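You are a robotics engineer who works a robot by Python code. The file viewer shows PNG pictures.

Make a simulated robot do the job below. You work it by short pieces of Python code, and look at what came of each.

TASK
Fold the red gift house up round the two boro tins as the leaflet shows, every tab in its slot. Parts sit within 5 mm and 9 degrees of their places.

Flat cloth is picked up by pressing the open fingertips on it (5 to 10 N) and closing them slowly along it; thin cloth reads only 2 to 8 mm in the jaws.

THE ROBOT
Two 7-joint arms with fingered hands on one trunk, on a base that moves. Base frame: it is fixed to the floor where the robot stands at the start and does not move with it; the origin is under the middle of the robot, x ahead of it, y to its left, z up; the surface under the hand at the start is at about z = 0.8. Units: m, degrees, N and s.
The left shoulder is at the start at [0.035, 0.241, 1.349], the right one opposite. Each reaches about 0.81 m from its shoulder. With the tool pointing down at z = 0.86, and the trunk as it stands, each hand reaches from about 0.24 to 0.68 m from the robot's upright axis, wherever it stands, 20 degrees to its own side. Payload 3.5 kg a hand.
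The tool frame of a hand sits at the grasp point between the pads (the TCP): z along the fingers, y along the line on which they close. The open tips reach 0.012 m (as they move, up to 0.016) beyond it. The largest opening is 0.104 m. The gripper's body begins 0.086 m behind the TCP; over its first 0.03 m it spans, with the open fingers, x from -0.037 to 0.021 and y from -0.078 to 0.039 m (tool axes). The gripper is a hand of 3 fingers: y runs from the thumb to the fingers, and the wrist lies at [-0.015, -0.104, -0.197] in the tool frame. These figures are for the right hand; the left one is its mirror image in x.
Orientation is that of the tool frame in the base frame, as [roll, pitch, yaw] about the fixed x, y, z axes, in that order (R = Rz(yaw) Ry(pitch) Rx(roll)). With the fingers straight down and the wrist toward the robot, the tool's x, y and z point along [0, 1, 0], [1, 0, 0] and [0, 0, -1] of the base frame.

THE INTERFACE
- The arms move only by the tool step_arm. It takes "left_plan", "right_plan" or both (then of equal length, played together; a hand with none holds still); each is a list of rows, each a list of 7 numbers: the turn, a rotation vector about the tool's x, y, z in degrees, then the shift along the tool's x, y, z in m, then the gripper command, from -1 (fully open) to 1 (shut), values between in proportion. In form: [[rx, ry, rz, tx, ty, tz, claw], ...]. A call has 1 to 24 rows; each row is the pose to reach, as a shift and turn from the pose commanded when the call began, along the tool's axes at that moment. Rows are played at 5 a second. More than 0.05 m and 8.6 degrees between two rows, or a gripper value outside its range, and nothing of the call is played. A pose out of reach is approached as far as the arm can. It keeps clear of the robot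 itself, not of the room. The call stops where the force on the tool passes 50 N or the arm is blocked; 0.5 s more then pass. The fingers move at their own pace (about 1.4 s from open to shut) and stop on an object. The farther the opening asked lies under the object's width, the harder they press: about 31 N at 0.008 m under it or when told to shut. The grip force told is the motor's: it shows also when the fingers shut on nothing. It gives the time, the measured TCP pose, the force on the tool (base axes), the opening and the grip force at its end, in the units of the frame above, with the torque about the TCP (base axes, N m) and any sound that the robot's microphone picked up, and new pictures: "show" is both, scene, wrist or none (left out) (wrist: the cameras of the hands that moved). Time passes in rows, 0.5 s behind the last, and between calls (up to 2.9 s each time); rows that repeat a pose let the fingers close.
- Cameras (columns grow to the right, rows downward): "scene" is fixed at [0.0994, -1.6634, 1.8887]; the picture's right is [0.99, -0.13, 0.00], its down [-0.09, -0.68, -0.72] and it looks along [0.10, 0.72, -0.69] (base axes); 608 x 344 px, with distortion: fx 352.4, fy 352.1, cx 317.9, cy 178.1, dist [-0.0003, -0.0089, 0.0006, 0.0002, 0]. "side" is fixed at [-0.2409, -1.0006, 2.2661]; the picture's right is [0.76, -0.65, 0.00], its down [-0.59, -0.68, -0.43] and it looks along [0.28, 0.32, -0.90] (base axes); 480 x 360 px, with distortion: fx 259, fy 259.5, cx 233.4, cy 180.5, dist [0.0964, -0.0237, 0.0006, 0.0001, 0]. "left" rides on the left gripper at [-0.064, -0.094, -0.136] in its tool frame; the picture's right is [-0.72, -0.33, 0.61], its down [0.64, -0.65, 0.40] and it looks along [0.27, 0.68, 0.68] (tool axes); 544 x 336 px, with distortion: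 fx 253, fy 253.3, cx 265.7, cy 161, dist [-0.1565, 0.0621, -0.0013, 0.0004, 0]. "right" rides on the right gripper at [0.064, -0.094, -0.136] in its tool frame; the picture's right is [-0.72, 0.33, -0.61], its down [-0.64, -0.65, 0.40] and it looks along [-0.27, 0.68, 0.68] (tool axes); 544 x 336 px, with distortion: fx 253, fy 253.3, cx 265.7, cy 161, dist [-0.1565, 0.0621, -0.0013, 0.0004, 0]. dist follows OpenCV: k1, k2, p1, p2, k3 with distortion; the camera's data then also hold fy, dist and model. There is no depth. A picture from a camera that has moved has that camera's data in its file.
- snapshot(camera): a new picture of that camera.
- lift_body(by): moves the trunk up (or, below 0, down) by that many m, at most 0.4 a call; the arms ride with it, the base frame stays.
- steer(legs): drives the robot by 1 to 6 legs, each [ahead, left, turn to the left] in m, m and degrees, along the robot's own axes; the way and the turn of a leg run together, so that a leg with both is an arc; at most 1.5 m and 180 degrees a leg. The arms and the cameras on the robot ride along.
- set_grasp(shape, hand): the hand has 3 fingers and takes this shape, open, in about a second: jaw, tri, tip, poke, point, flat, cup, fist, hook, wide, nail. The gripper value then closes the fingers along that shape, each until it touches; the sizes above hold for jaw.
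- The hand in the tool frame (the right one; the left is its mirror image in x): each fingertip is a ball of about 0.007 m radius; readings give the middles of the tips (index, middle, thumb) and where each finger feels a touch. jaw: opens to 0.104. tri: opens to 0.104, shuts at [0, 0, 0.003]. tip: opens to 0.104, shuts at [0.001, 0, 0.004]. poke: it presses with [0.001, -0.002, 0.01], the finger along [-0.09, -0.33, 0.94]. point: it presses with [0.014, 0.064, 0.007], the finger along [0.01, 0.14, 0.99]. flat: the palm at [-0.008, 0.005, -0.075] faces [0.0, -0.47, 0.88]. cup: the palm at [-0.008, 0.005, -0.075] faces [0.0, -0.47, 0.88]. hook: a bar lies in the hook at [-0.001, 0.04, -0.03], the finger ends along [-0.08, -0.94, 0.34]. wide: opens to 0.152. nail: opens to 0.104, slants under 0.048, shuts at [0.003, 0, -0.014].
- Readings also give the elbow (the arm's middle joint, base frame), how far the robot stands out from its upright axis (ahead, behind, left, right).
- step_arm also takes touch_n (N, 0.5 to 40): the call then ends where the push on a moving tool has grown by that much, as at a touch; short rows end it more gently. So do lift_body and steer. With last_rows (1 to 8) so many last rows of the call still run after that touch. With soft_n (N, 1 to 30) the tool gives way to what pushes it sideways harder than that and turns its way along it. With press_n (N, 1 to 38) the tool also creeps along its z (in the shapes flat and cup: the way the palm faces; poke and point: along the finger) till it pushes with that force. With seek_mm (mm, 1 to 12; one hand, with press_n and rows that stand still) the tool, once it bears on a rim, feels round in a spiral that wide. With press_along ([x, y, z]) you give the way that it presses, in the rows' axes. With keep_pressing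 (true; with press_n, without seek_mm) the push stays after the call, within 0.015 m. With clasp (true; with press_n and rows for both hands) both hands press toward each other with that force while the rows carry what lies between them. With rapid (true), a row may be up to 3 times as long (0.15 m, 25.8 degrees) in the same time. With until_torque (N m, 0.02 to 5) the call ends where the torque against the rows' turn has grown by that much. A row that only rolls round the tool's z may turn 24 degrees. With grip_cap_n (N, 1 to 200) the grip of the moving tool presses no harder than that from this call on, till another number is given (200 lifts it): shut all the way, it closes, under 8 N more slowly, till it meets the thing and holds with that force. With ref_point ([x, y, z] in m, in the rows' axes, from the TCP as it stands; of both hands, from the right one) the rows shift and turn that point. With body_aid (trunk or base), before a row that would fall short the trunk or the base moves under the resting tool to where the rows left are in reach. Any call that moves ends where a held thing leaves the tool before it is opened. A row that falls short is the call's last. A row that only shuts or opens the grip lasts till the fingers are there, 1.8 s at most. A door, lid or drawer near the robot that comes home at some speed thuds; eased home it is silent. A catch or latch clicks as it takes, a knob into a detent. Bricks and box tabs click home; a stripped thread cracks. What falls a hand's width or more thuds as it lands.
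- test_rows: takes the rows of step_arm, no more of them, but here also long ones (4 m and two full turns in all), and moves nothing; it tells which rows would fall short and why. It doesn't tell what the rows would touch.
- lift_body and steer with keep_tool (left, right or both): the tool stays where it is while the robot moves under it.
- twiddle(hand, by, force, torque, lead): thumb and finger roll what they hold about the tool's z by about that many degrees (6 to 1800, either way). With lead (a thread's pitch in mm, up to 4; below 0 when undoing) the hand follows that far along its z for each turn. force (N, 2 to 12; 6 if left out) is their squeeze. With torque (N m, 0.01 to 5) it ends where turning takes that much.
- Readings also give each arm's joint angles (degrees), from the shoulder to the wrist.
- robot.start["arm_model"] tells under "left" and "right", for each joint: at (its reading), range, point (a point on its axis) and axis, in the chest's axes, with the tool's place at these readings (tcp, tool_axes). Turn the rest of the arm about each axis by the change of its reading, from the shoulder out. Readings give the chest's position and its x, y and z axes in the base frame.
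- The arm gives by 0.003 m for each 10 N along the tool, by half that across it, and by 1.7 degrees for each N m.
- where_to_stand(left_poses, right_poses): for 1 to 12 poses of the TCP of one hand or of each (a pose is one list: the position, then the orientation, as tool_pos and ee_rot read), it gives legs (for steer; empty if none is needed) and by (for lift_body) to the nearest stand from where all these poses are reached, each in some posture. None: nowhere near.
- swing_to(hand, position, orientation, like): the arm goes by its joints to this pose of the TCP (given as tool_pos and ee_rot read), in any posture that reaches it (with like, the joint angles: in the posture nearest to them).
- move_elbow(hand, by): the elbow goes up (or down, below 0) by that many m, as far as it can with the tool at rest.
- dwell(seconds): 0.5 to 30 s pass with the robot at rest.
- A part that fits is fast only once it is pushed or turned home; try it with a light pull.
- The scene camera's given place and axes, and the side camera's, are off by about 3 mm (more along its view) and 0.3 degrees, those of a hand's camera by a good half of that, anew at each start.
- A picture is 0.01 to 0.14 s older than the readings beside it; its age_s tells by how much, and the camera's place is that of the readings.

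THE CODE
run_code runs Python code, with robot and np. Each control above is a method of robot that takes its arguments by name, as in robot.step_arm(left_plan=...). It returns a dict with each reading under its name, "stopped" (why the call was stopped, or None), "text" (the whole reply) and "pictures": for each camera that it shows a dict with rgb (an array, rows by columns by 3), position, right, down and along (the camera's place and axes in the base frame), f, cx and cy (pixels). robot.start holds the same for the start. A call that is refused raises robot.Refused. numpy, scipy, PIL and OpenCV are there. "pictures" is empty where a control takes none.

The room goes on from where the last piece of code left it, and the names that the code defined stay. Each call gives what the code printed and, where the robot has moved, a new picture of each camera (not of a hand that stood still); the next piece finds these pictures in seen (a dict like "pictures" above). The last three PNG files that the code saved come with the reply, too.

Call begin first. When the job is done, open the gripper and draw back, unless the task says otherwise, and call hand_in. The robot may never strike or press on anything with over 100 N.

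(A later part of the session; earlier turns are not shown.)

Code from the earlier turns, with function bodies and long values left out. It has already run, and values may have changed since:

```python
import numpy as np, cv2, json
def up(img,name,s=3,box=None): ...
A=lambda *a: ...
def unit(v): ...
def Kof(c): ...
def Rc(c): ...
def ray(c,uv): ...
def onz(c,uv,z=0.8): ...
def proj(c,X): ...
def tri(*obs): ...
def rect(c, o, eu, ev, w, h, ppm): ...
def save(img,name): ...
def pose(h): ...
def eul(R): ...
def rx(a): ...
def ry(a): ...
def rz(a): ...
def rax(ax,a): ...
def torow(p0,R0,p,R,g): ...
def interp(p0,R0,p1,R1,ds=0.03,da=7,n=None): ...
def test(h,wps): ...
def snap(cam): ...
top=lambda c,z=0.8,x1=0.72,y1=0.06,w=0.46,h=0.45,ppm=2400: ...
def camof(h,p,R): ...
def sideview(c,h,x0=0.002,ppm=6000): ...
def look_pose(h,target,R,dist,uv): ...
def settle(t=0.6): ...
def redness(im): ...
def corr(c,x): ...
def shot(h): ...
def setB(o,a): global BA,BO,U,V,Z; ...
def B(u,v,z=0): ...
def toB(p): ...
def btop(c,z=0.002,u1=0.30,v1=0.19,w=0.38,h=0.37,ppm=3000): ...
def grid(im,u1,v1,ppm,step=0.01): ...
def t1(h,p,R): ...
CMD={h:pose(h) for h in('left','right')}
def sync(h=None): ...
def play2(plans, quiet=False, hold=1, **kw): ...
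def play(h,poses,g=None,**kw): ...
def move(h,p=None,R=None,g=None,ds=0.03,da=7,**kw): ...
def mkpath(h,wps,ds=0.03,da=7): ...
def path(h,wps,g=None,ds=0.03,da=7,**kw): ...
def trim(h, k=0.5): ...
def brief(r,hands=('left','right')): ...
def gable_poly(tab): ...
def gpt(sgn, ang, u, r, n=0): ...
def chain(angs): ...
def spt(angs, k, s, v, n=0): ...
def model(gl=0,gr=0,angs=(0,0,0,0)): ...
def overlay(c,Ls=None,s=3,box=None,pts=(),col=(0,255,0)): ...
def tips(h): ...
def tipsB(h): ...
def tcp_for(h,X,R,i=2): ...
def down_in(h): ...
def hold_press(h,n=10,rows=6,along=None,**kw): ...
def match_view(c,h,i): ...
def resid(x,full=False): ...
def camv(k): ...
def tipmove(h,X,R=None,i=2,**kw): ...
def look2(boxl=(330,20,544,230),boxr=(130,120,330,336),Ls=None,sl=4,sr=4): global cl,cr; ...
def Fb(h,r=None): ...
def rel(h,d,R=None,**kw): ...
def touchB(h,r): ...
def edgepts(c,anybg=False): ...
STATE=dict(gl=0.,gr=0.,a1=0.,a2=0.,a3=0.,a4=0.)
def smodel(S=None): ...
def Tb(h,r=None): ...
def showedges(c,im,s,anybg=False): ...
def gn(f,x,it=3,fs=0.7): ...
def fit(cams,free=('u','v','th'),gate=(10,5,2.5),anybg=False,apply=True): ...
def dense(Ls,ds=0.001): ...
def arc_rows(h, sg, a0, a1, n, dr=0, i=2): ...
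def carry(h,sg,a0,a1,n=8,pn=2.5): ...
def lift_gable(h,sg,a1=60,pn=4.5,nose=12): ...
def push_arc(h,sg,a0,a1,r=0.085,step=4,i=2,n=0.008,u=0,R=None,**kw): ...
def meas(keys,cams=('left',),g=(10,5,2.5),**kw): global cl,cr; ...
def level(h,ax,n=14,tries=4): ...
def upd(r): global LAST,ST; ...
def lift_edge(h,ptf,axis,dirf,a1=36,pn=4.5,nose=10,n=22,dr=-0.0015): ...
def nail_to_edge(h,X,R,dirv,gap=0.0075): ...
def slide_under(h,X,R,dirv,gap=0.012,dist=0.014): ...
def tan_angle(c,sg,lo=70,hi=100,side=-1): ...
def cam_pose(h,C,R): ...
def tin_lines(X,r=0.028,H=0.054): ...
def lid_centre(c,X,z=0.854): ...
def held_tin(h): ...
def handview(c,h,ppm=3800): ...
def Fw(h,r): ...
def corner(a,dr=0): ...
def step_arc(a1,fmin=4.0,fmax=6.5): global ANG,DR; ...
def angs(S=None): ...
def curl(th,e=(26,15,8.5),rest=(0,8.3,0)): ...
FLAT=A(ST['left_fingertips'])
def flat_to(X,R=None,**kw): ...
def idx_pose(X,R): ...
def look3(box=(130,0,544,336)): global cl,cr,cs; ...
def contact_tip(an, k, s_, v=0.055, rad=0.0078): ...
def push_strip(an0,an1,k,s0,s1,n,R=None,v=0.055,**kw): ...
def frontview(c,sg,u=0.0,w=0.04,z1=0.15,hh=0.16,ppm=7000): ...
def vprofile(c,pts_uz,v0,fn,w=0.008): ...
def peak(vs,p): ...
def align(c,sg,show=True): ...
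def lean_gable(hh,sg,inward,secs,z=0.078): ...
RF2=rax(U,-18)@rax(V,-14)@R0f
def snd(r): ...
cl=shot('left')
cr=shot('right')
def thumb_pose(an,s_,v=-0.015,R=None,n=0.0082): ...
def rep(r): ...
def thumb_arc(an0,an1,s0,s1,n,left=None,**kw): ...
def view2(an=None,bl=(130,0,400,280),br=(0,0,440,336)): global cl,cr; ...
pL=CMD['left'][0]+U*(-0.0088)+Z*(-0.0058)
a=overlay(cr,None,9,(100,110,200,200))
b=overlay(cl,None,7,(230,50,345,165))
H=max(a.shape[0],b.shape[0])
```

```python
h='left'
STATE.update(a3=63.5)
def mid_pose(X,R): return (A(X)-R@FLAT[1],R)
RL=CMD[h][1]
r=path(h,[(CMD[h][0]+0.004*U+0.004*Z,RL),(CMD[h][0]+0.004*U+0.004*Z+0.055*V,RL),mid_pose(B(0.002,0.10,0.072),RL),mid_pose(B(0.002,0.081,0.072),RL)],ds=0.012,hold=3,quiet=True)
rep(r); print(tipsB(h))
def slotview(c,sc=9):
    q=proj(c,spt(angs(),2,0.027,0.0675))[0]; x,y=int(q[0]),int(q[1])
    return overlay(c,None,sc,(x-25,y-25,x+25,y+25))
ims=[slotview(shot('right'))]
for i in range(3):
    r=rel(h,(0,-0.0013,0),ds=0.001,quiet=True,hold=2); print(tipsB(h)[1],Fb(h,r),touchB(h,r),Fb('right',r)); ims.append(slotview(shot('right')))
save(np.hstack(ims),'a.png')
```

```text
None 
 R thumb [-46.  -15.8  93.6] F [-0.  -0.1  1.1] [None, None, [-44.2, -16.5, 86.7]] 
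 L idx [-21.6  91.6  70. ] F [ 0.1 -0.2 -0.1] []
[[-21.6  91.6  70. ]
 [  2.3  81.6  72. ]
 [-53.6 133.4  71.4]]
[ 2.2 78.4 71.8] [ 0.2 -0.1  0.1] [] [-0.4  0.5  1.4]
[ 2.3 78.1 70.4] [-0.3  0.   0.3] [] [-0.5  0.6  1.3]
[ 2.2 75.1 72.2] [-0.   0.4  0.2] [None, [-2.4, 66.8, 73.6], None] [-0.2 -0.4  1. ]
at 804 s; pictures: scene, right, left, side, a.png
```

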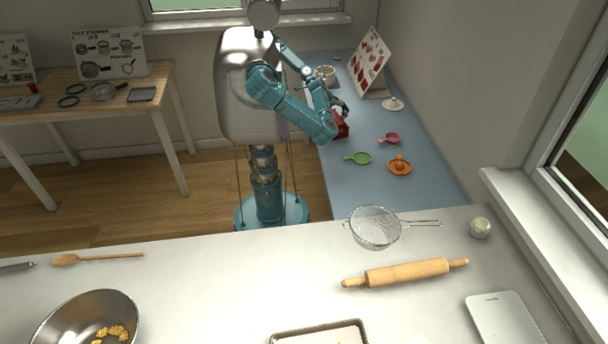

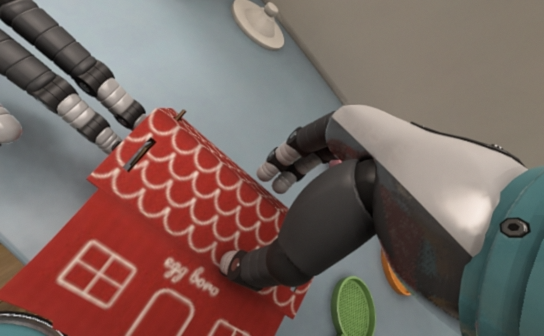

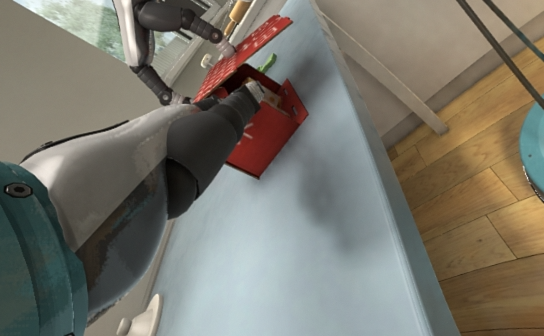

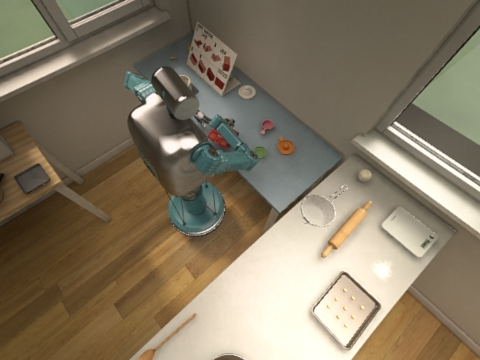

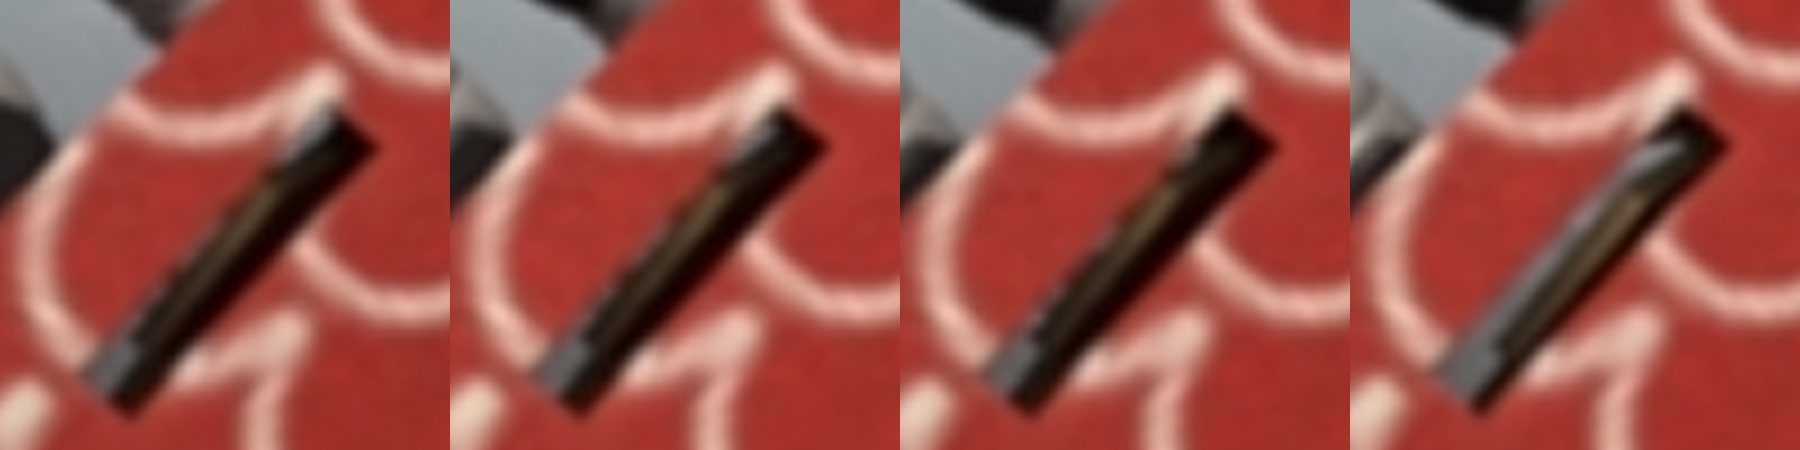

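```python
r=thumb_arc([90,45,67,0],[90,45,77,0],0.042,0.041,6,touch_n=4)
view2([90,45,74,0])
```

```text
None 
 R thumb [-37.7 -15.9  86.8] F [-1.3 -0.5  1.1] [None, None, [-34.4, -15.5, 81.1]] 
 L idx [-21.9  85.1  70.5] F [-0.   0.2  0.1] []
at 806 s; pictures: scene, right, side, a.png
```

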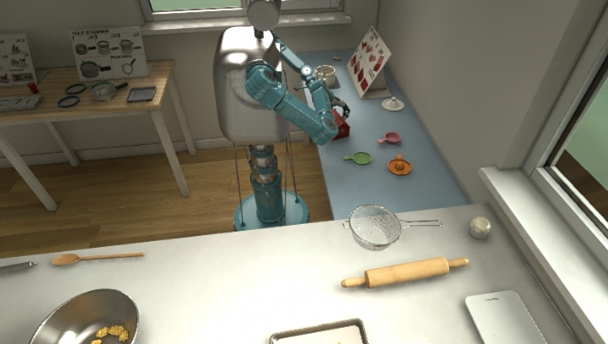

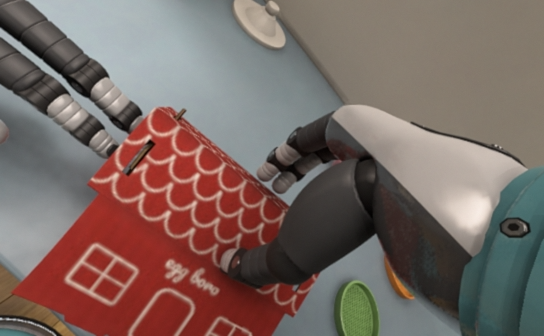

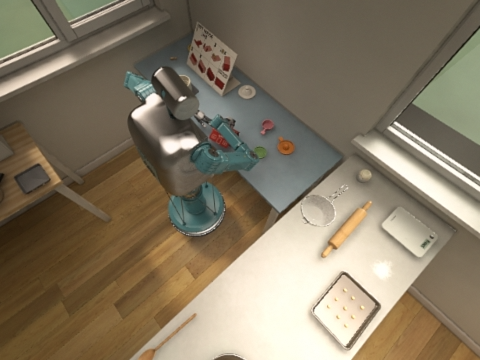

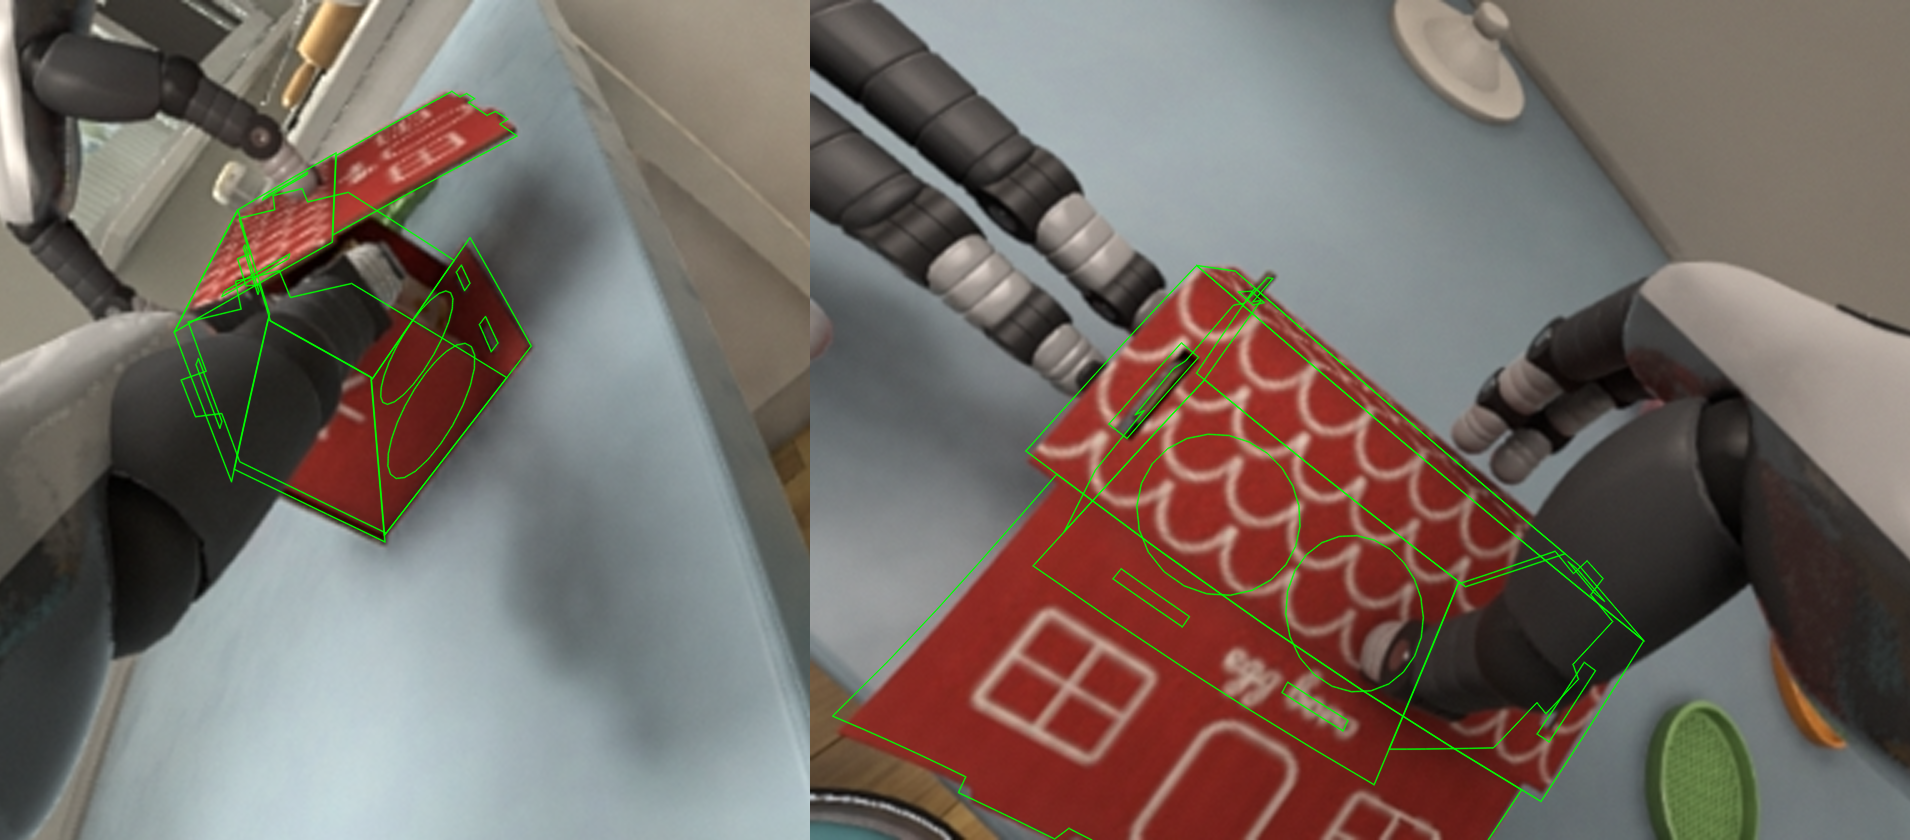

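```python
r=rel('left',(0,0.03,0.0),ds=0.006,quiet=True)
r=rel('left',(-0.03,0.02,0.02),ds=0.015,quiet=True)
r=thumb_arc([90,45,77,0],[90,45,85,0],0.041,0.041,5,touch_n=4)
print(tipsB('right'))
view2([90,45,82,0])
```

```text
None 
 R thumb [-37.6 -13.7  81.8] F [-0.3  0.4  1.4] [None, None, [-33.6, -14.3, 76.9]] 
 L idx [-50.5 135.5  88.7] F [ 0.2 -0.2 -0.1] []
[[ 38.4  -8.2  80.6]
 [ 39.6 -25.9  80.9]
 [-37.6 -13.7  81.8]]
at 811 s; pictures: scene, right, left, side, a.png
```

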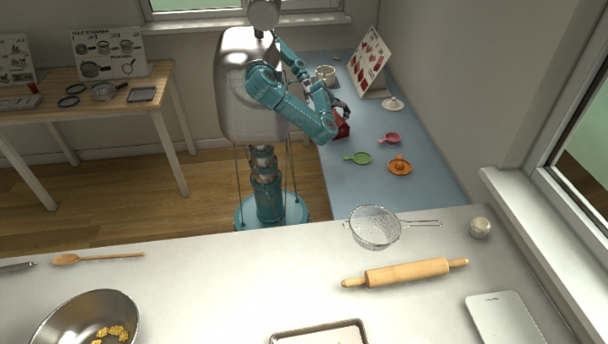

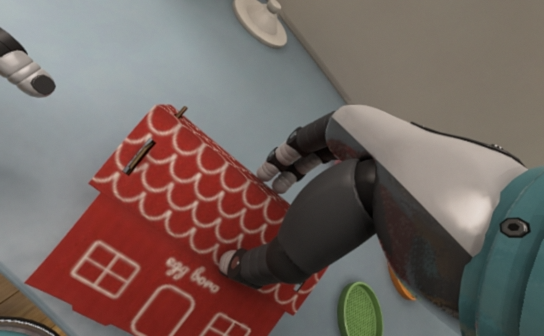

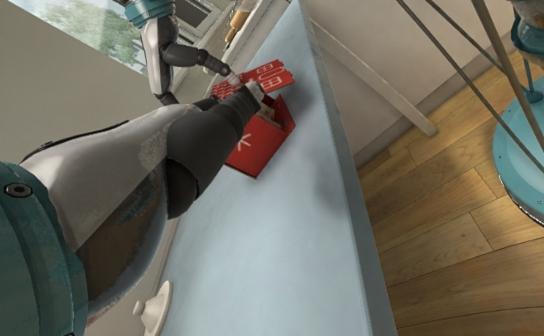

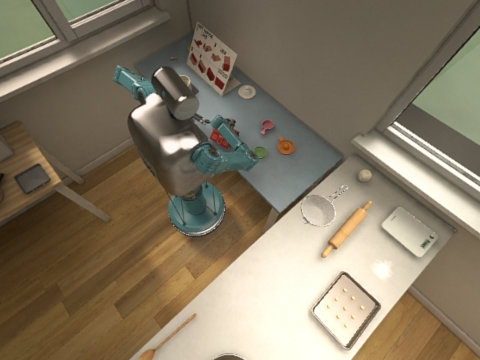

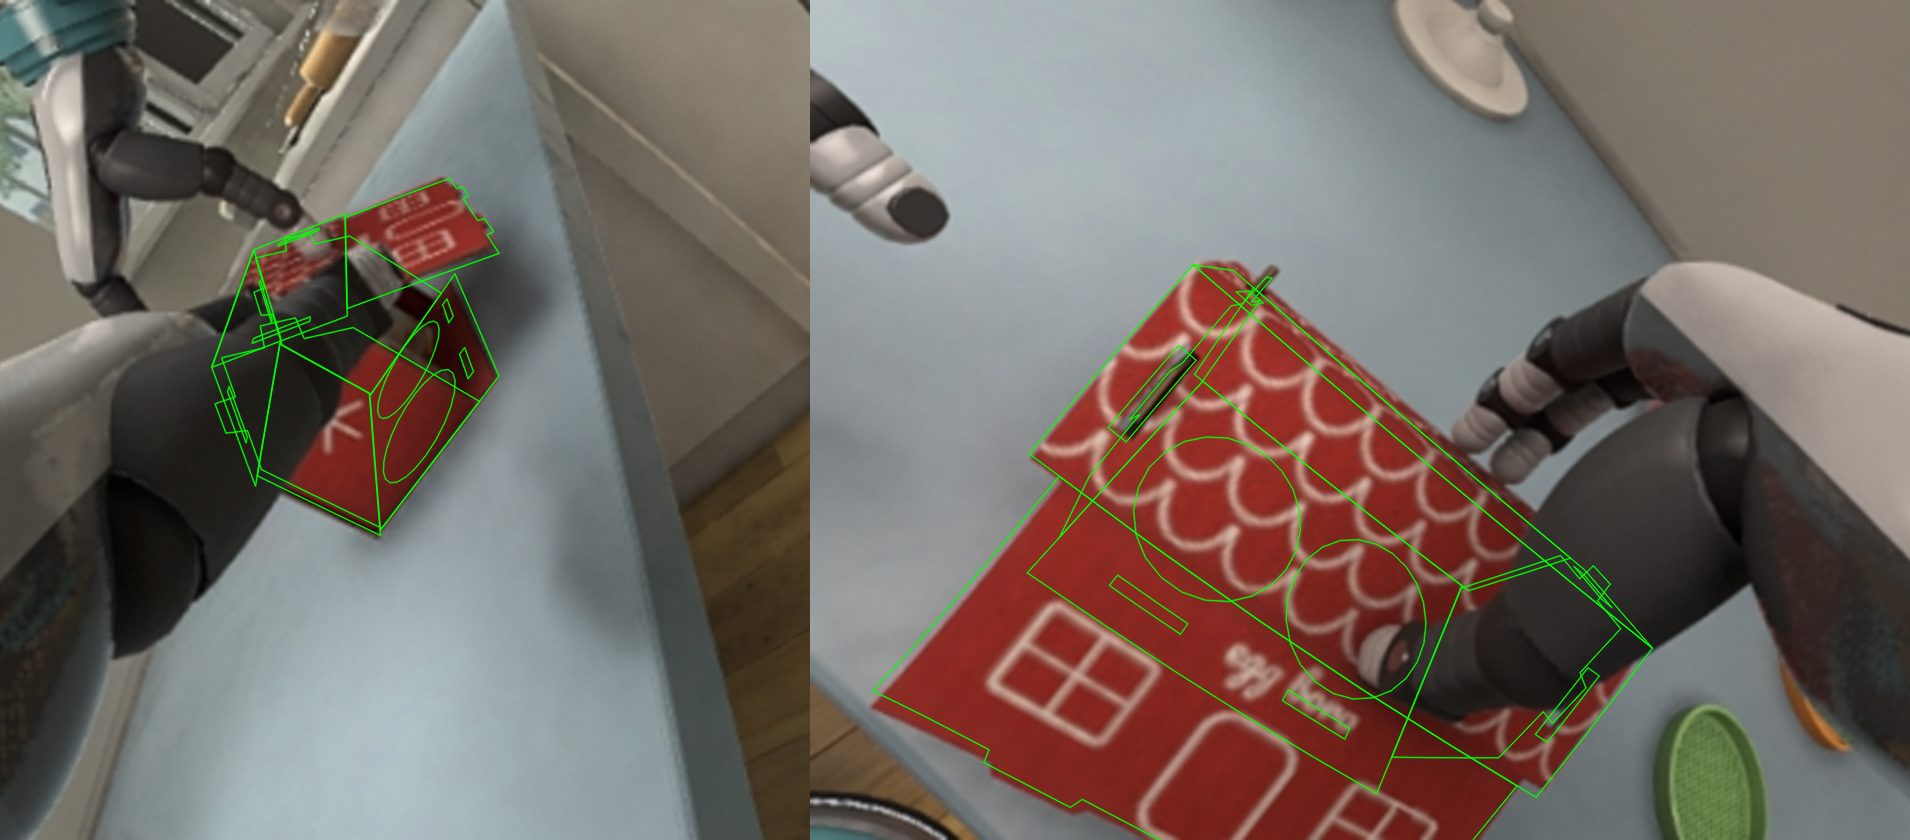

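```python
r=rel('right',(0.0005,0,-0.002),g=-0.06,ds=0.001,quiet=True,hold=3); rep(r); print(tipsB('right'),r['right_grip_force'])
for i in range(4):
    r=rel('right',(0,0,-0.0015),ds=0.0008,quiet=True,hold=3); rep(r); print(tipsB('right').tolist(),r['right_grip_force'])
    if Fb('right',r)[2]>6: break
view2([90,45,90,0])
```

```text
None 
 R thumb [-31.4 -15.5  80.3] F [1.4 0.  2.7] [[31.1, -9.9, 75.5], [33.7, -29.4, 72.7], [-26.0, -16.2, 75.6]] 
 L idx [-50.5 135.5  88.7] F [ 0.1  0.4 -0.1] []
[[ 35.   -9.9  79.1]
 [ 35.2 -27.1  80. ]
 [-31.4 -15.5  80.3]] 0.6
None 
 R thumb [-29.6 -14.3  79.5] F [ 1.1 -0.3  5.1] [[33.0, -9.2, 75.7], [36.8, -29.5, 70.9], [-24.3, -14.6, 75.3]] 
 L idx [-50.6 135.5  88.7] F [-0.2 -0.  -0.3] []
[[37.7, -7.8, 78.8], [37.1, -25.9, 79.3], [-29.6, -14.3, 79.5]] 0.8
None 
 R thumb [-29.6 -15.1  79. ] F [ 1.4 -0.4  6.5] [[32.3, -9.7, 74.6], [36.6, -30.8, 72.3], [-24.3, -15.9, 75.0]] 
 L idx [-50.6 135.4  88.7] F [ 0.1 -0.1 -0.1] []
[[37.7, -8.8, 78.5], [38.8, -26.2, 78.7], [-29.6, -15.1, 79.0]] 1.1
at 815 s; pictures: scene, right, side, a.png
```

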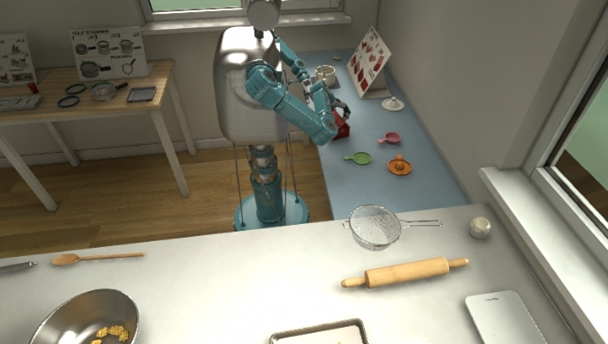

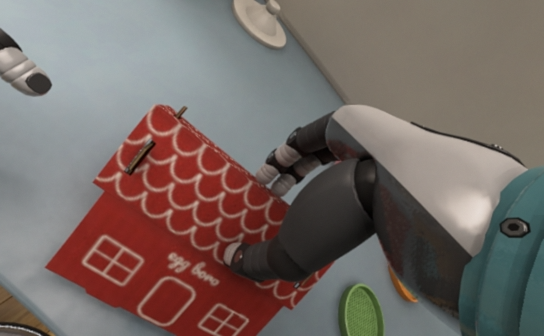

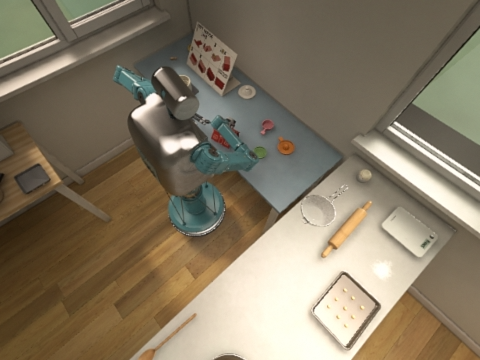

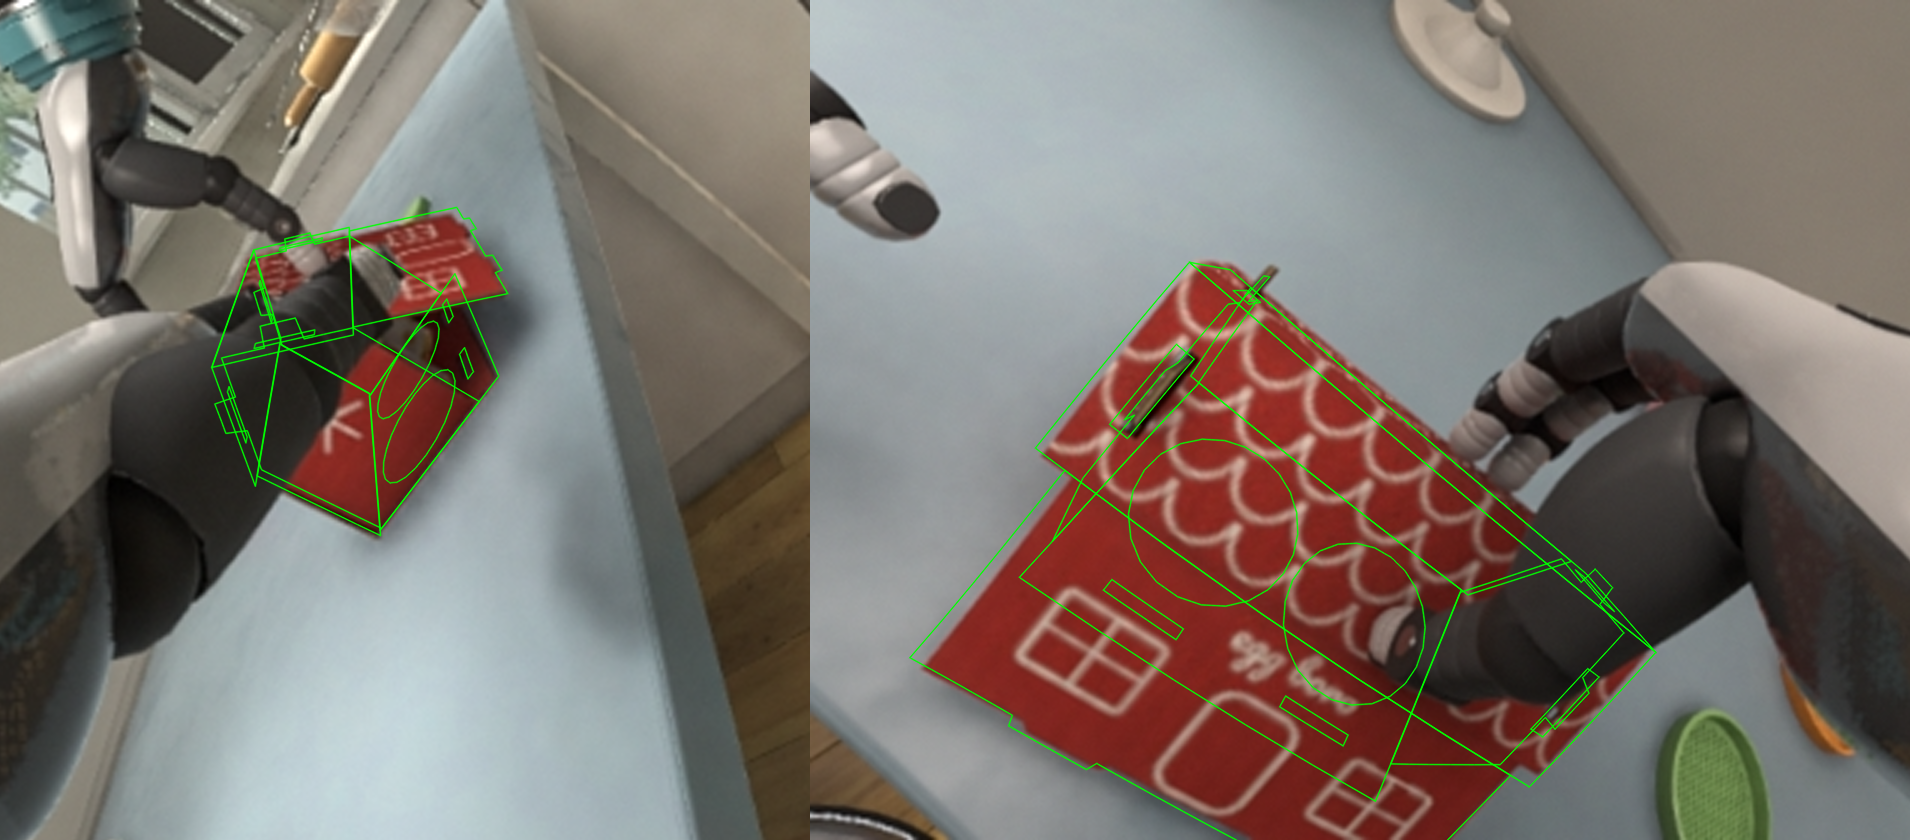

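```python
h='left'
r=move(h,*mid_pose(B(0.03,0.12,0.11),RF2),ds=0.02,quiet=True,hold=3)
STATE.update(a1=90.,a2=45.,a3=90.,a4=0.)
cl=shot('left'); cr=shot('right')
fit([cl,cr],('u','v','th','a4'),gate=(6,3,2))
view2(bl=(200,20,440,240))
RW=rz(25)@RF2
for X in [B(-0.09,0.10,0.07),B(-0.08,0.02,0.04),B(-0.047,0.02,0.02)]:
    t1(h,*mid_pose(X,RW))
p,R=mid_pose(B(-0.047,0.02,0.02),RW)
for nm,q in dict(idx=FLAT[0],mid=FLAT[1],th=FLAT[2],cam=A(-0.064,-0.094,-0.136),wrist=A(0.015,-0.104,-0.197),palm=A(0.008,0.005,-0.075)).items(): print(nm,toB(p+R@q),p+R@q)
```

```text
fit {'u': 2.26, 'v': -0.55, 'th': 1.0, 'a4': -0.62} n [163, 94] / [163, 109] rms 0.84 BO [ 0.389  -0.1945  0.8   ] BA 14.85 {'gl': 90.0, 'gr': 90.0, 'a1': 90.0, 'a2': 45.0, 'a3': 90.0, 'a4': -0.6}
left [ 0.214 -0.051  0.816] [161. -13.  43.] every row is in reach
left [ 0.244 -0.126  0.786] [161. -13.  43.] every row is in reach
left [ 0.276 -0.118  0.766] [161. -13.  43.] every row is in reach
idx [-0.0707  0.0186  0.0159] [ 0.3159 -0.1946  0.8159]
mid [-0.047  0.02   0.02 ] [ 0.3385 -0.1872  0.82  ]
th [-0.1183  0.0439  0.0175] [ 0.2634 -0.1823  0.8175]
cam [-0.2273  0.1799  0.048 ] [ 0.1232 -0.0789  0.848 ]
wrist [-0.1842  0.2356  0.1194] [ 0.1506 -0.0139  0.9194]
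palm [-0.1068  0.1159  0.0389] [ 0.2561 -0.1098  0.8389]
at 816 s; pictures: scene, left, side, a.png
```

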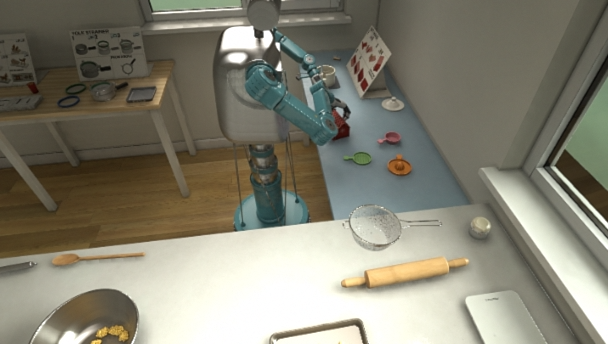

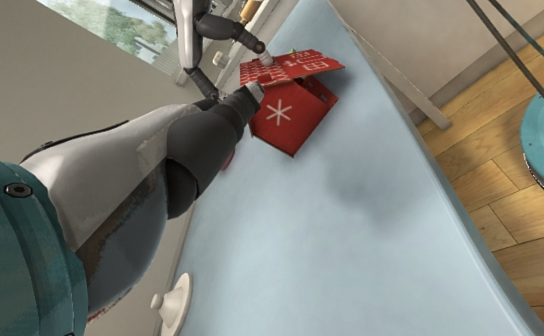

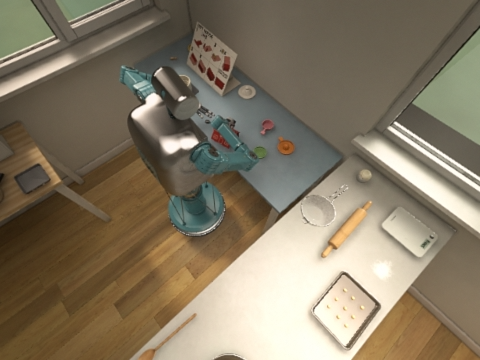

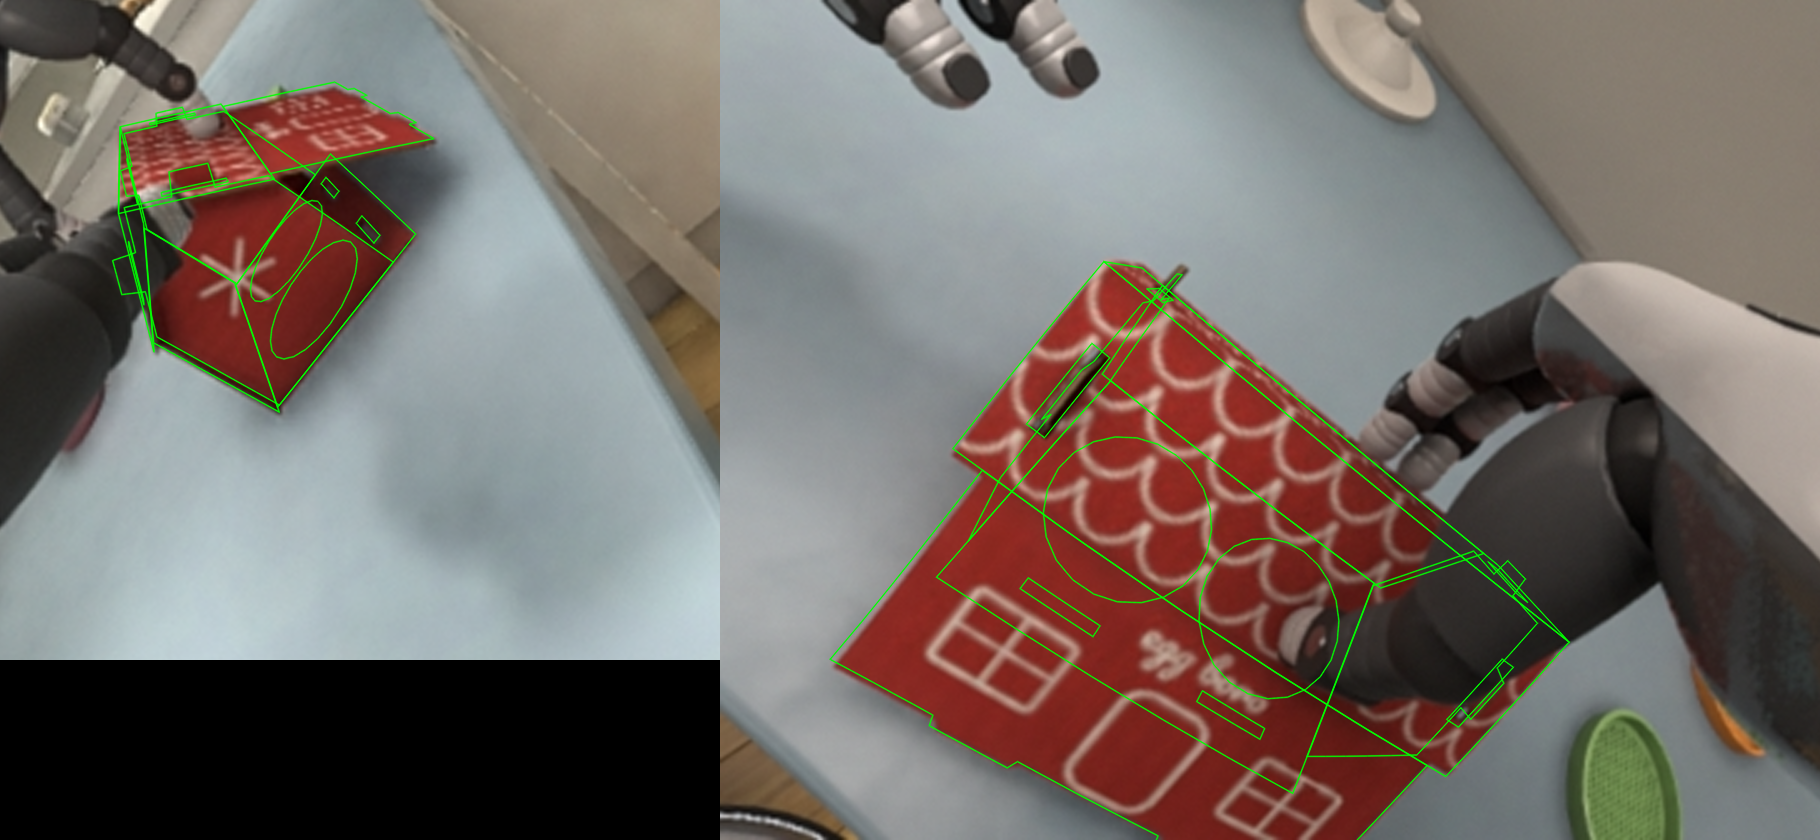

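```python
h='left'
dirh=unit(0.53*U-0.85*V); RW=rax(np.cross(Z,dirh),8)@rz(25)@RF2
def wall_pose(an,s_,v=0.02,n=0.0082): return mid_pose(spt(an,3,s_,v,n),RW)
def rep2(r):
    print(r['stopped'],'\n L mid',tipsB('left')[1],'F',Fb('left',r),touchB('left',r),'\n R',tipsB('right')[[0,2]].tolist(),'F',Fb('right',r),touchB('right',r)); snd(r)
def wall_arc(an0,an1,s0,s1,n,**kw):
    ts=np.linspace(0,1,n+1)[1:]
    r=play('left',[wall_pose(A(an0)+(A(an1)-A(an0))*t,s0+(s1-s0)*t) for t in ts],quiet=True,hold=3,**kw); rep2(r); return r
r=path(h,[mid_pose(B(-0.03,0.125,0.10),RF2),mid_pose(B(-0.085,0.10,0.07),RW),wall_pose([90,45,90,0],0.047,n=0.025),wall_pose([90,45,90,0],0.047,n=0.012)],ds=0.015,quiet=True,hold=3); rep2(r); print(tipsB(h))
r=wall_arc([90,45,90,0],[90,45,90,28],0.047,0.043,12,touch_n=5)
view2([90,45,90,28],bl=(180,20,440,300))
```

```text
None 
 L mid [-80.9  18.5  37.9] F [-0.1  0.  -0.3] [] 
 R [[35.1, -9.0, 78.1], [-32.3, -14.2, 78.6]] F [1.2 0.3 5.5] [[30.3, -10.1, 74.6], [33.4, -30.8, 70.9], [-27.3, -14.2, 74.8]]
[[-106.2   19.3   37.3]
 [ -80.9   18.5   37.9]
 [-152.    44.1   45.2]]
None 
 L mid [-61.9  18.3  24.9] F [-2.  -0.5  1.4] [None, [-55.3, 15.7, 23.0], None] 
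 R [[35.0, -9.2, 78.1], [-32.4, -14.4, 78.6]] F [1.7 0.  5.1] [[29.6, -9.4, 74.2], [33.7, -31.2, 70.7], [-27.3, -15.0, 73.8]]
at 824 s; pictures: scene, left, side, a.png
```

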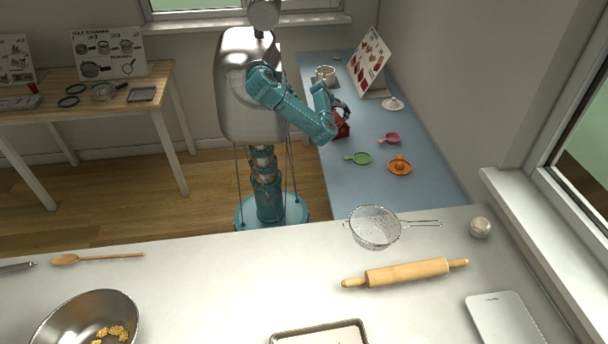

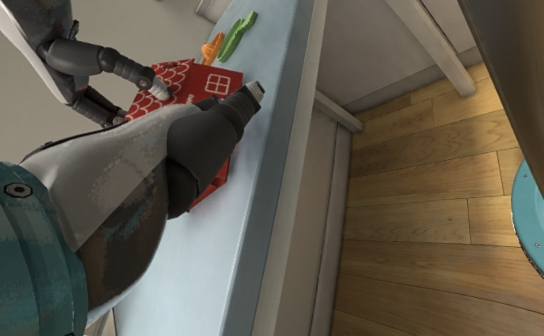

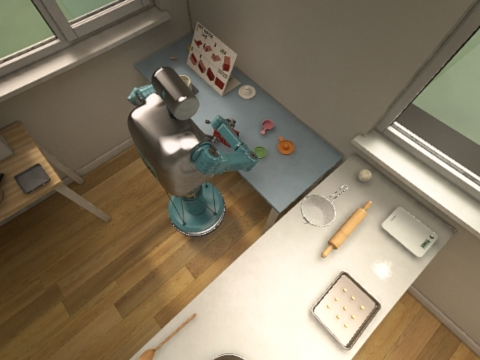

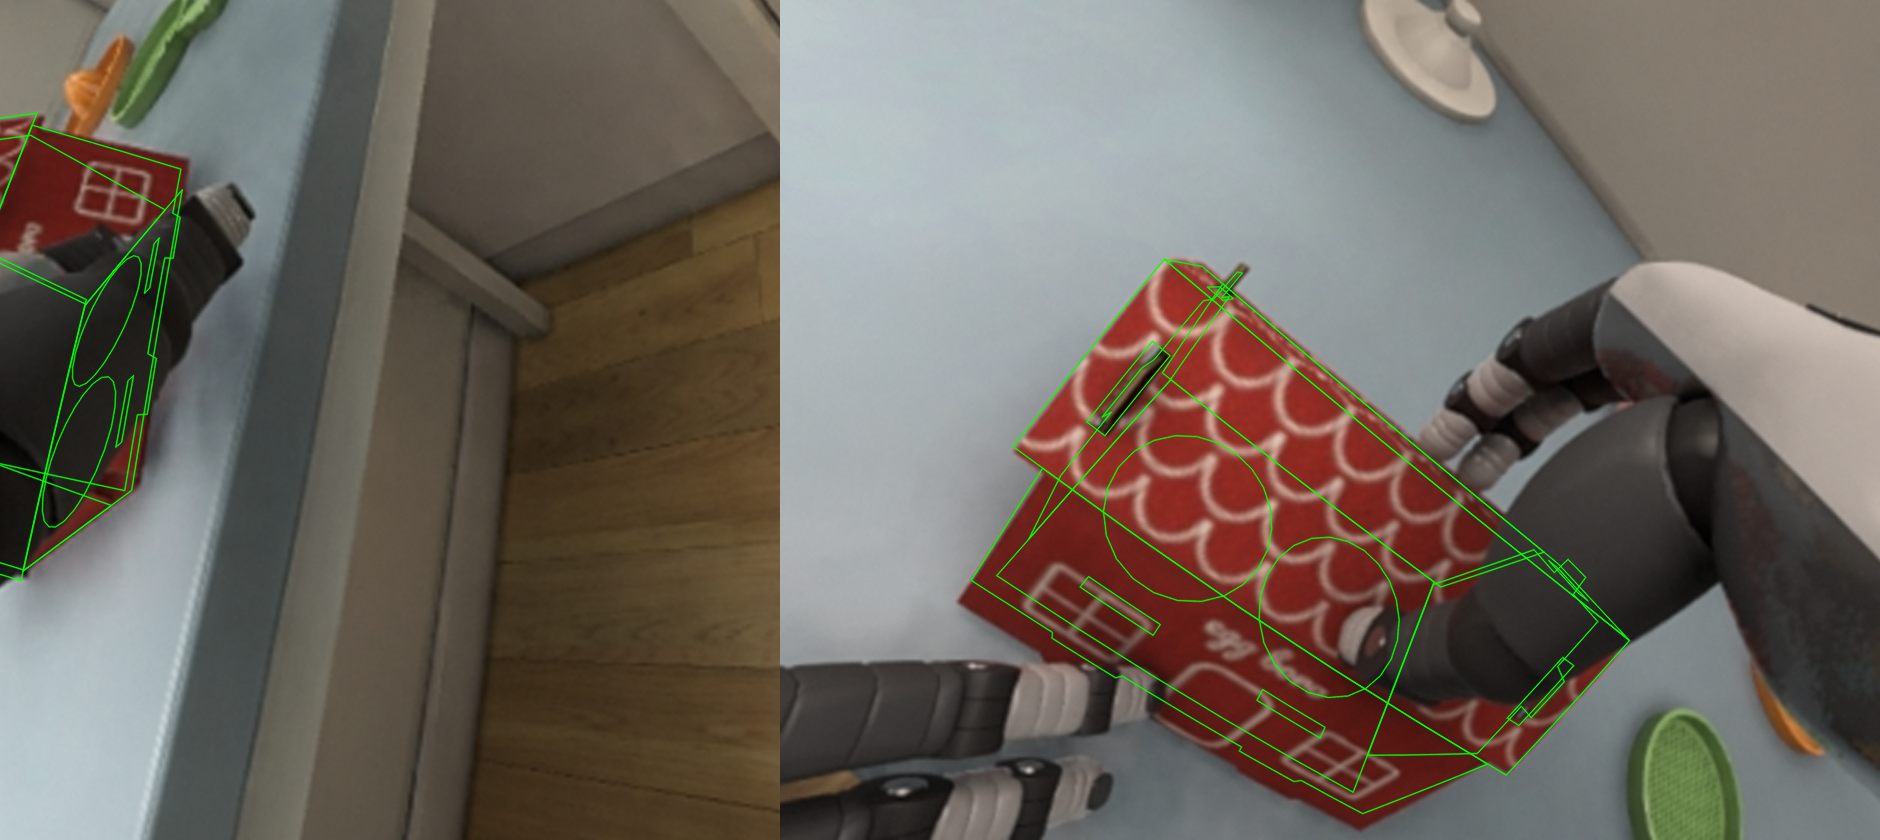

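```python
r=wall_arc([90,45,90,28],[90,45,90,35],0.043,0.042,5,touch_n=4)
if not r['stopped']: r=wall_arc([90,45,90,35],[90,45,90,41],0.042,0.041,5,touch_n=3)
view2([90,45,90,35],bl=(180,20,440,300))
```

```text
None 
 L mid [-55.7  19.9  23.3] F [-2.4 -0.   0.2] [None, [-48.7, 15.0, 25.1], None] 
 R [[35.0, -9.2, 78.0], [-32.4, -14.4, 78.5]] F [ 1.6 -0.2  5.3] [[30.5, -9.4, 74.4], [32.9, -31.0, 72.0], [-27.4, -15.0, 73.5]]
None 
 L mid [-53.1  19.2  23. ] F [-3.3  0.4  0.7] [None, [-45.1, 13.5, 25.5], None] 
 R [[35.1, -9.3, 78.0], [-32.3, -14.5, 78.5]] F [ 2.  -0.2  5.3] [[32.2, -10.5, 74.7], [34.7, -29.6, 71.1], [-27.3, -15.3, 73.4]]
at 828 s; pictures: scene, left, side, a.png
```

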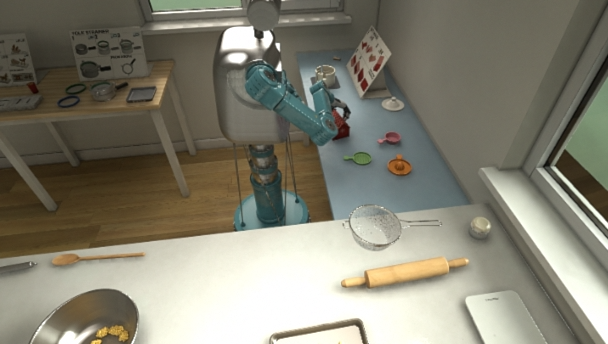

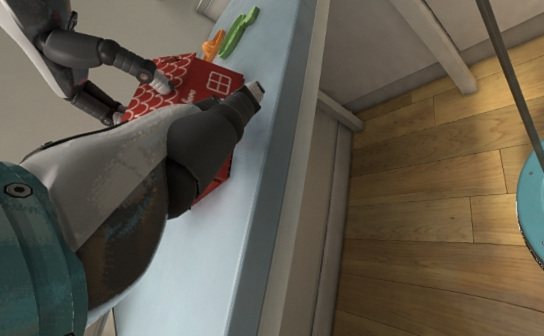

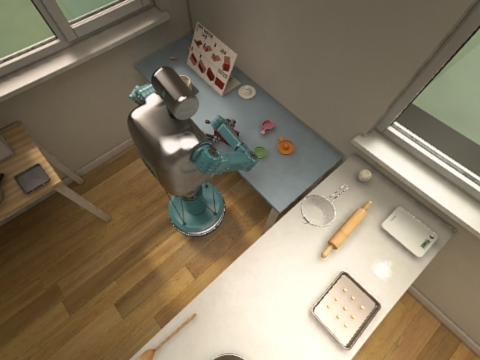

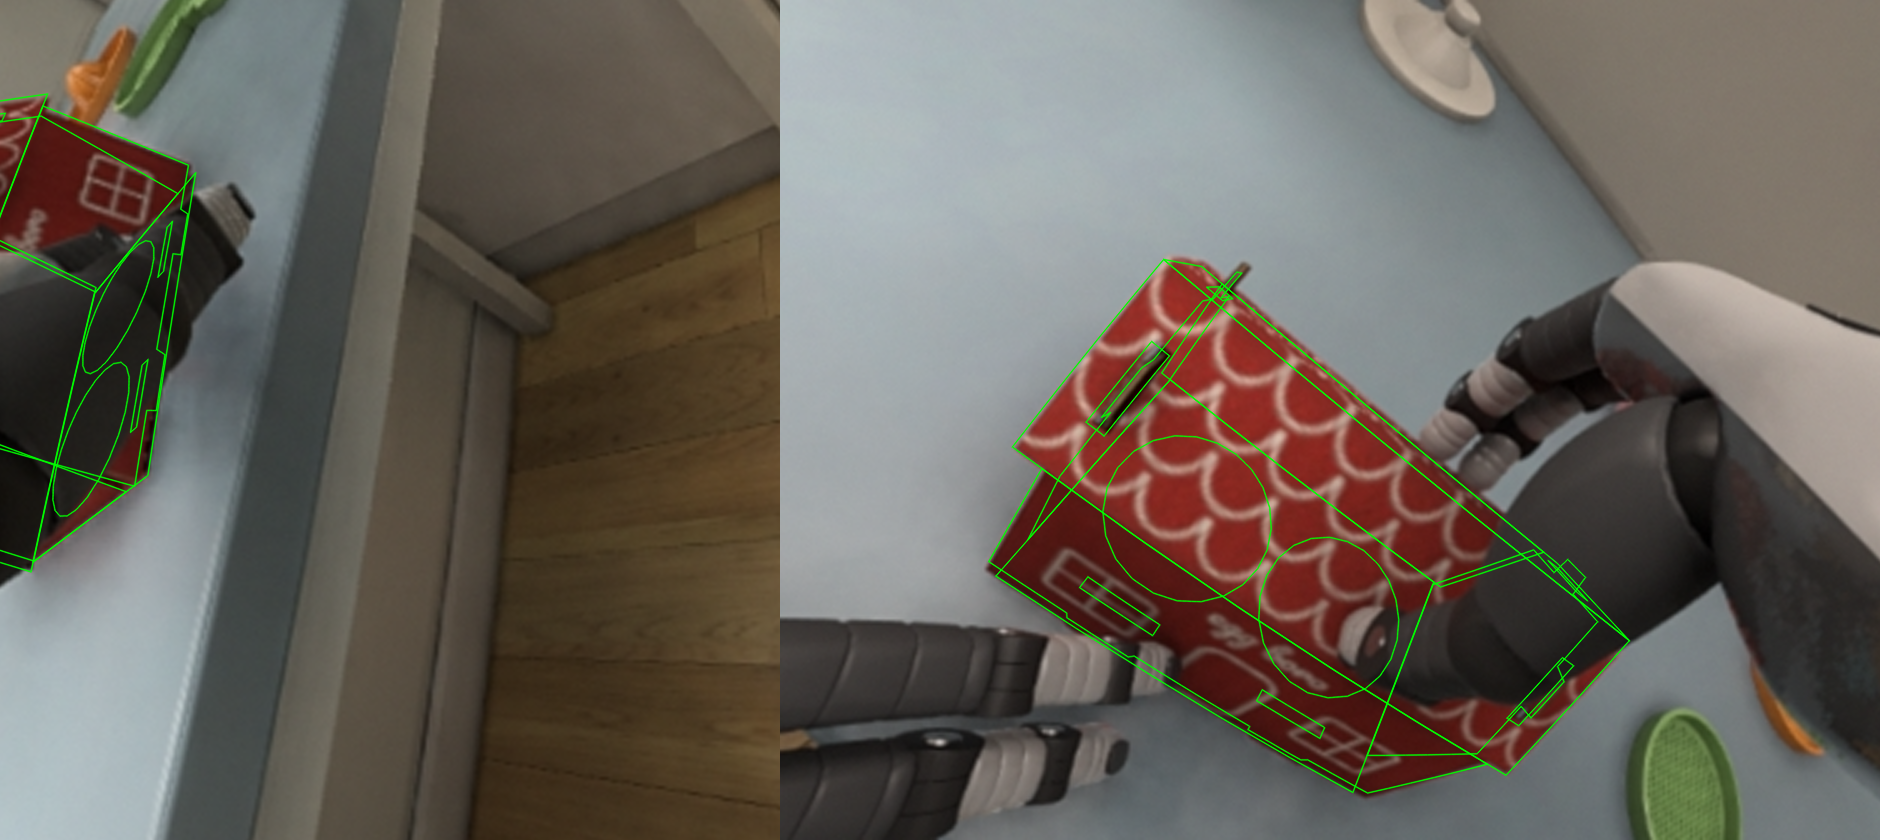

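```python
r=wall_arc([90,45,90,41],[90,45,90,44],0.041,0.041,3,touch_n=3)
c_a=shot('right')
if not r['stopped']: r=wall_arc([90,45,90,44],[90,45,90,47],0.041,0.040,3,touch_n=3)
cr=shot('right'); cl=shot('left')
save(np.hstack([overlay(c_a,None,4,(60,150,300,336)),overlay(cr,None,4,(60,150,300,336))]),'a.png')
```

```text
stopped in row 4 (left hand): the force on the tool changed by as much as was asked; the commanded pose now lies on the row's line, as far along as the tool got 
 L mid [-50.6  17.4  26.7] F [-1.5 -0.4  0.4] [None, [-45.2, 14.2, 27.9], None] 
 R [[35.7, -8.7, 77.8], [-31.7, -13.9, 78.1]] F [ 1.7 -0.3  2.1] [[30.9, -9.0, 74.0], [33.7, -28.2, 71.0], None]
at 829 s; pictures: scene, side, a.png
```

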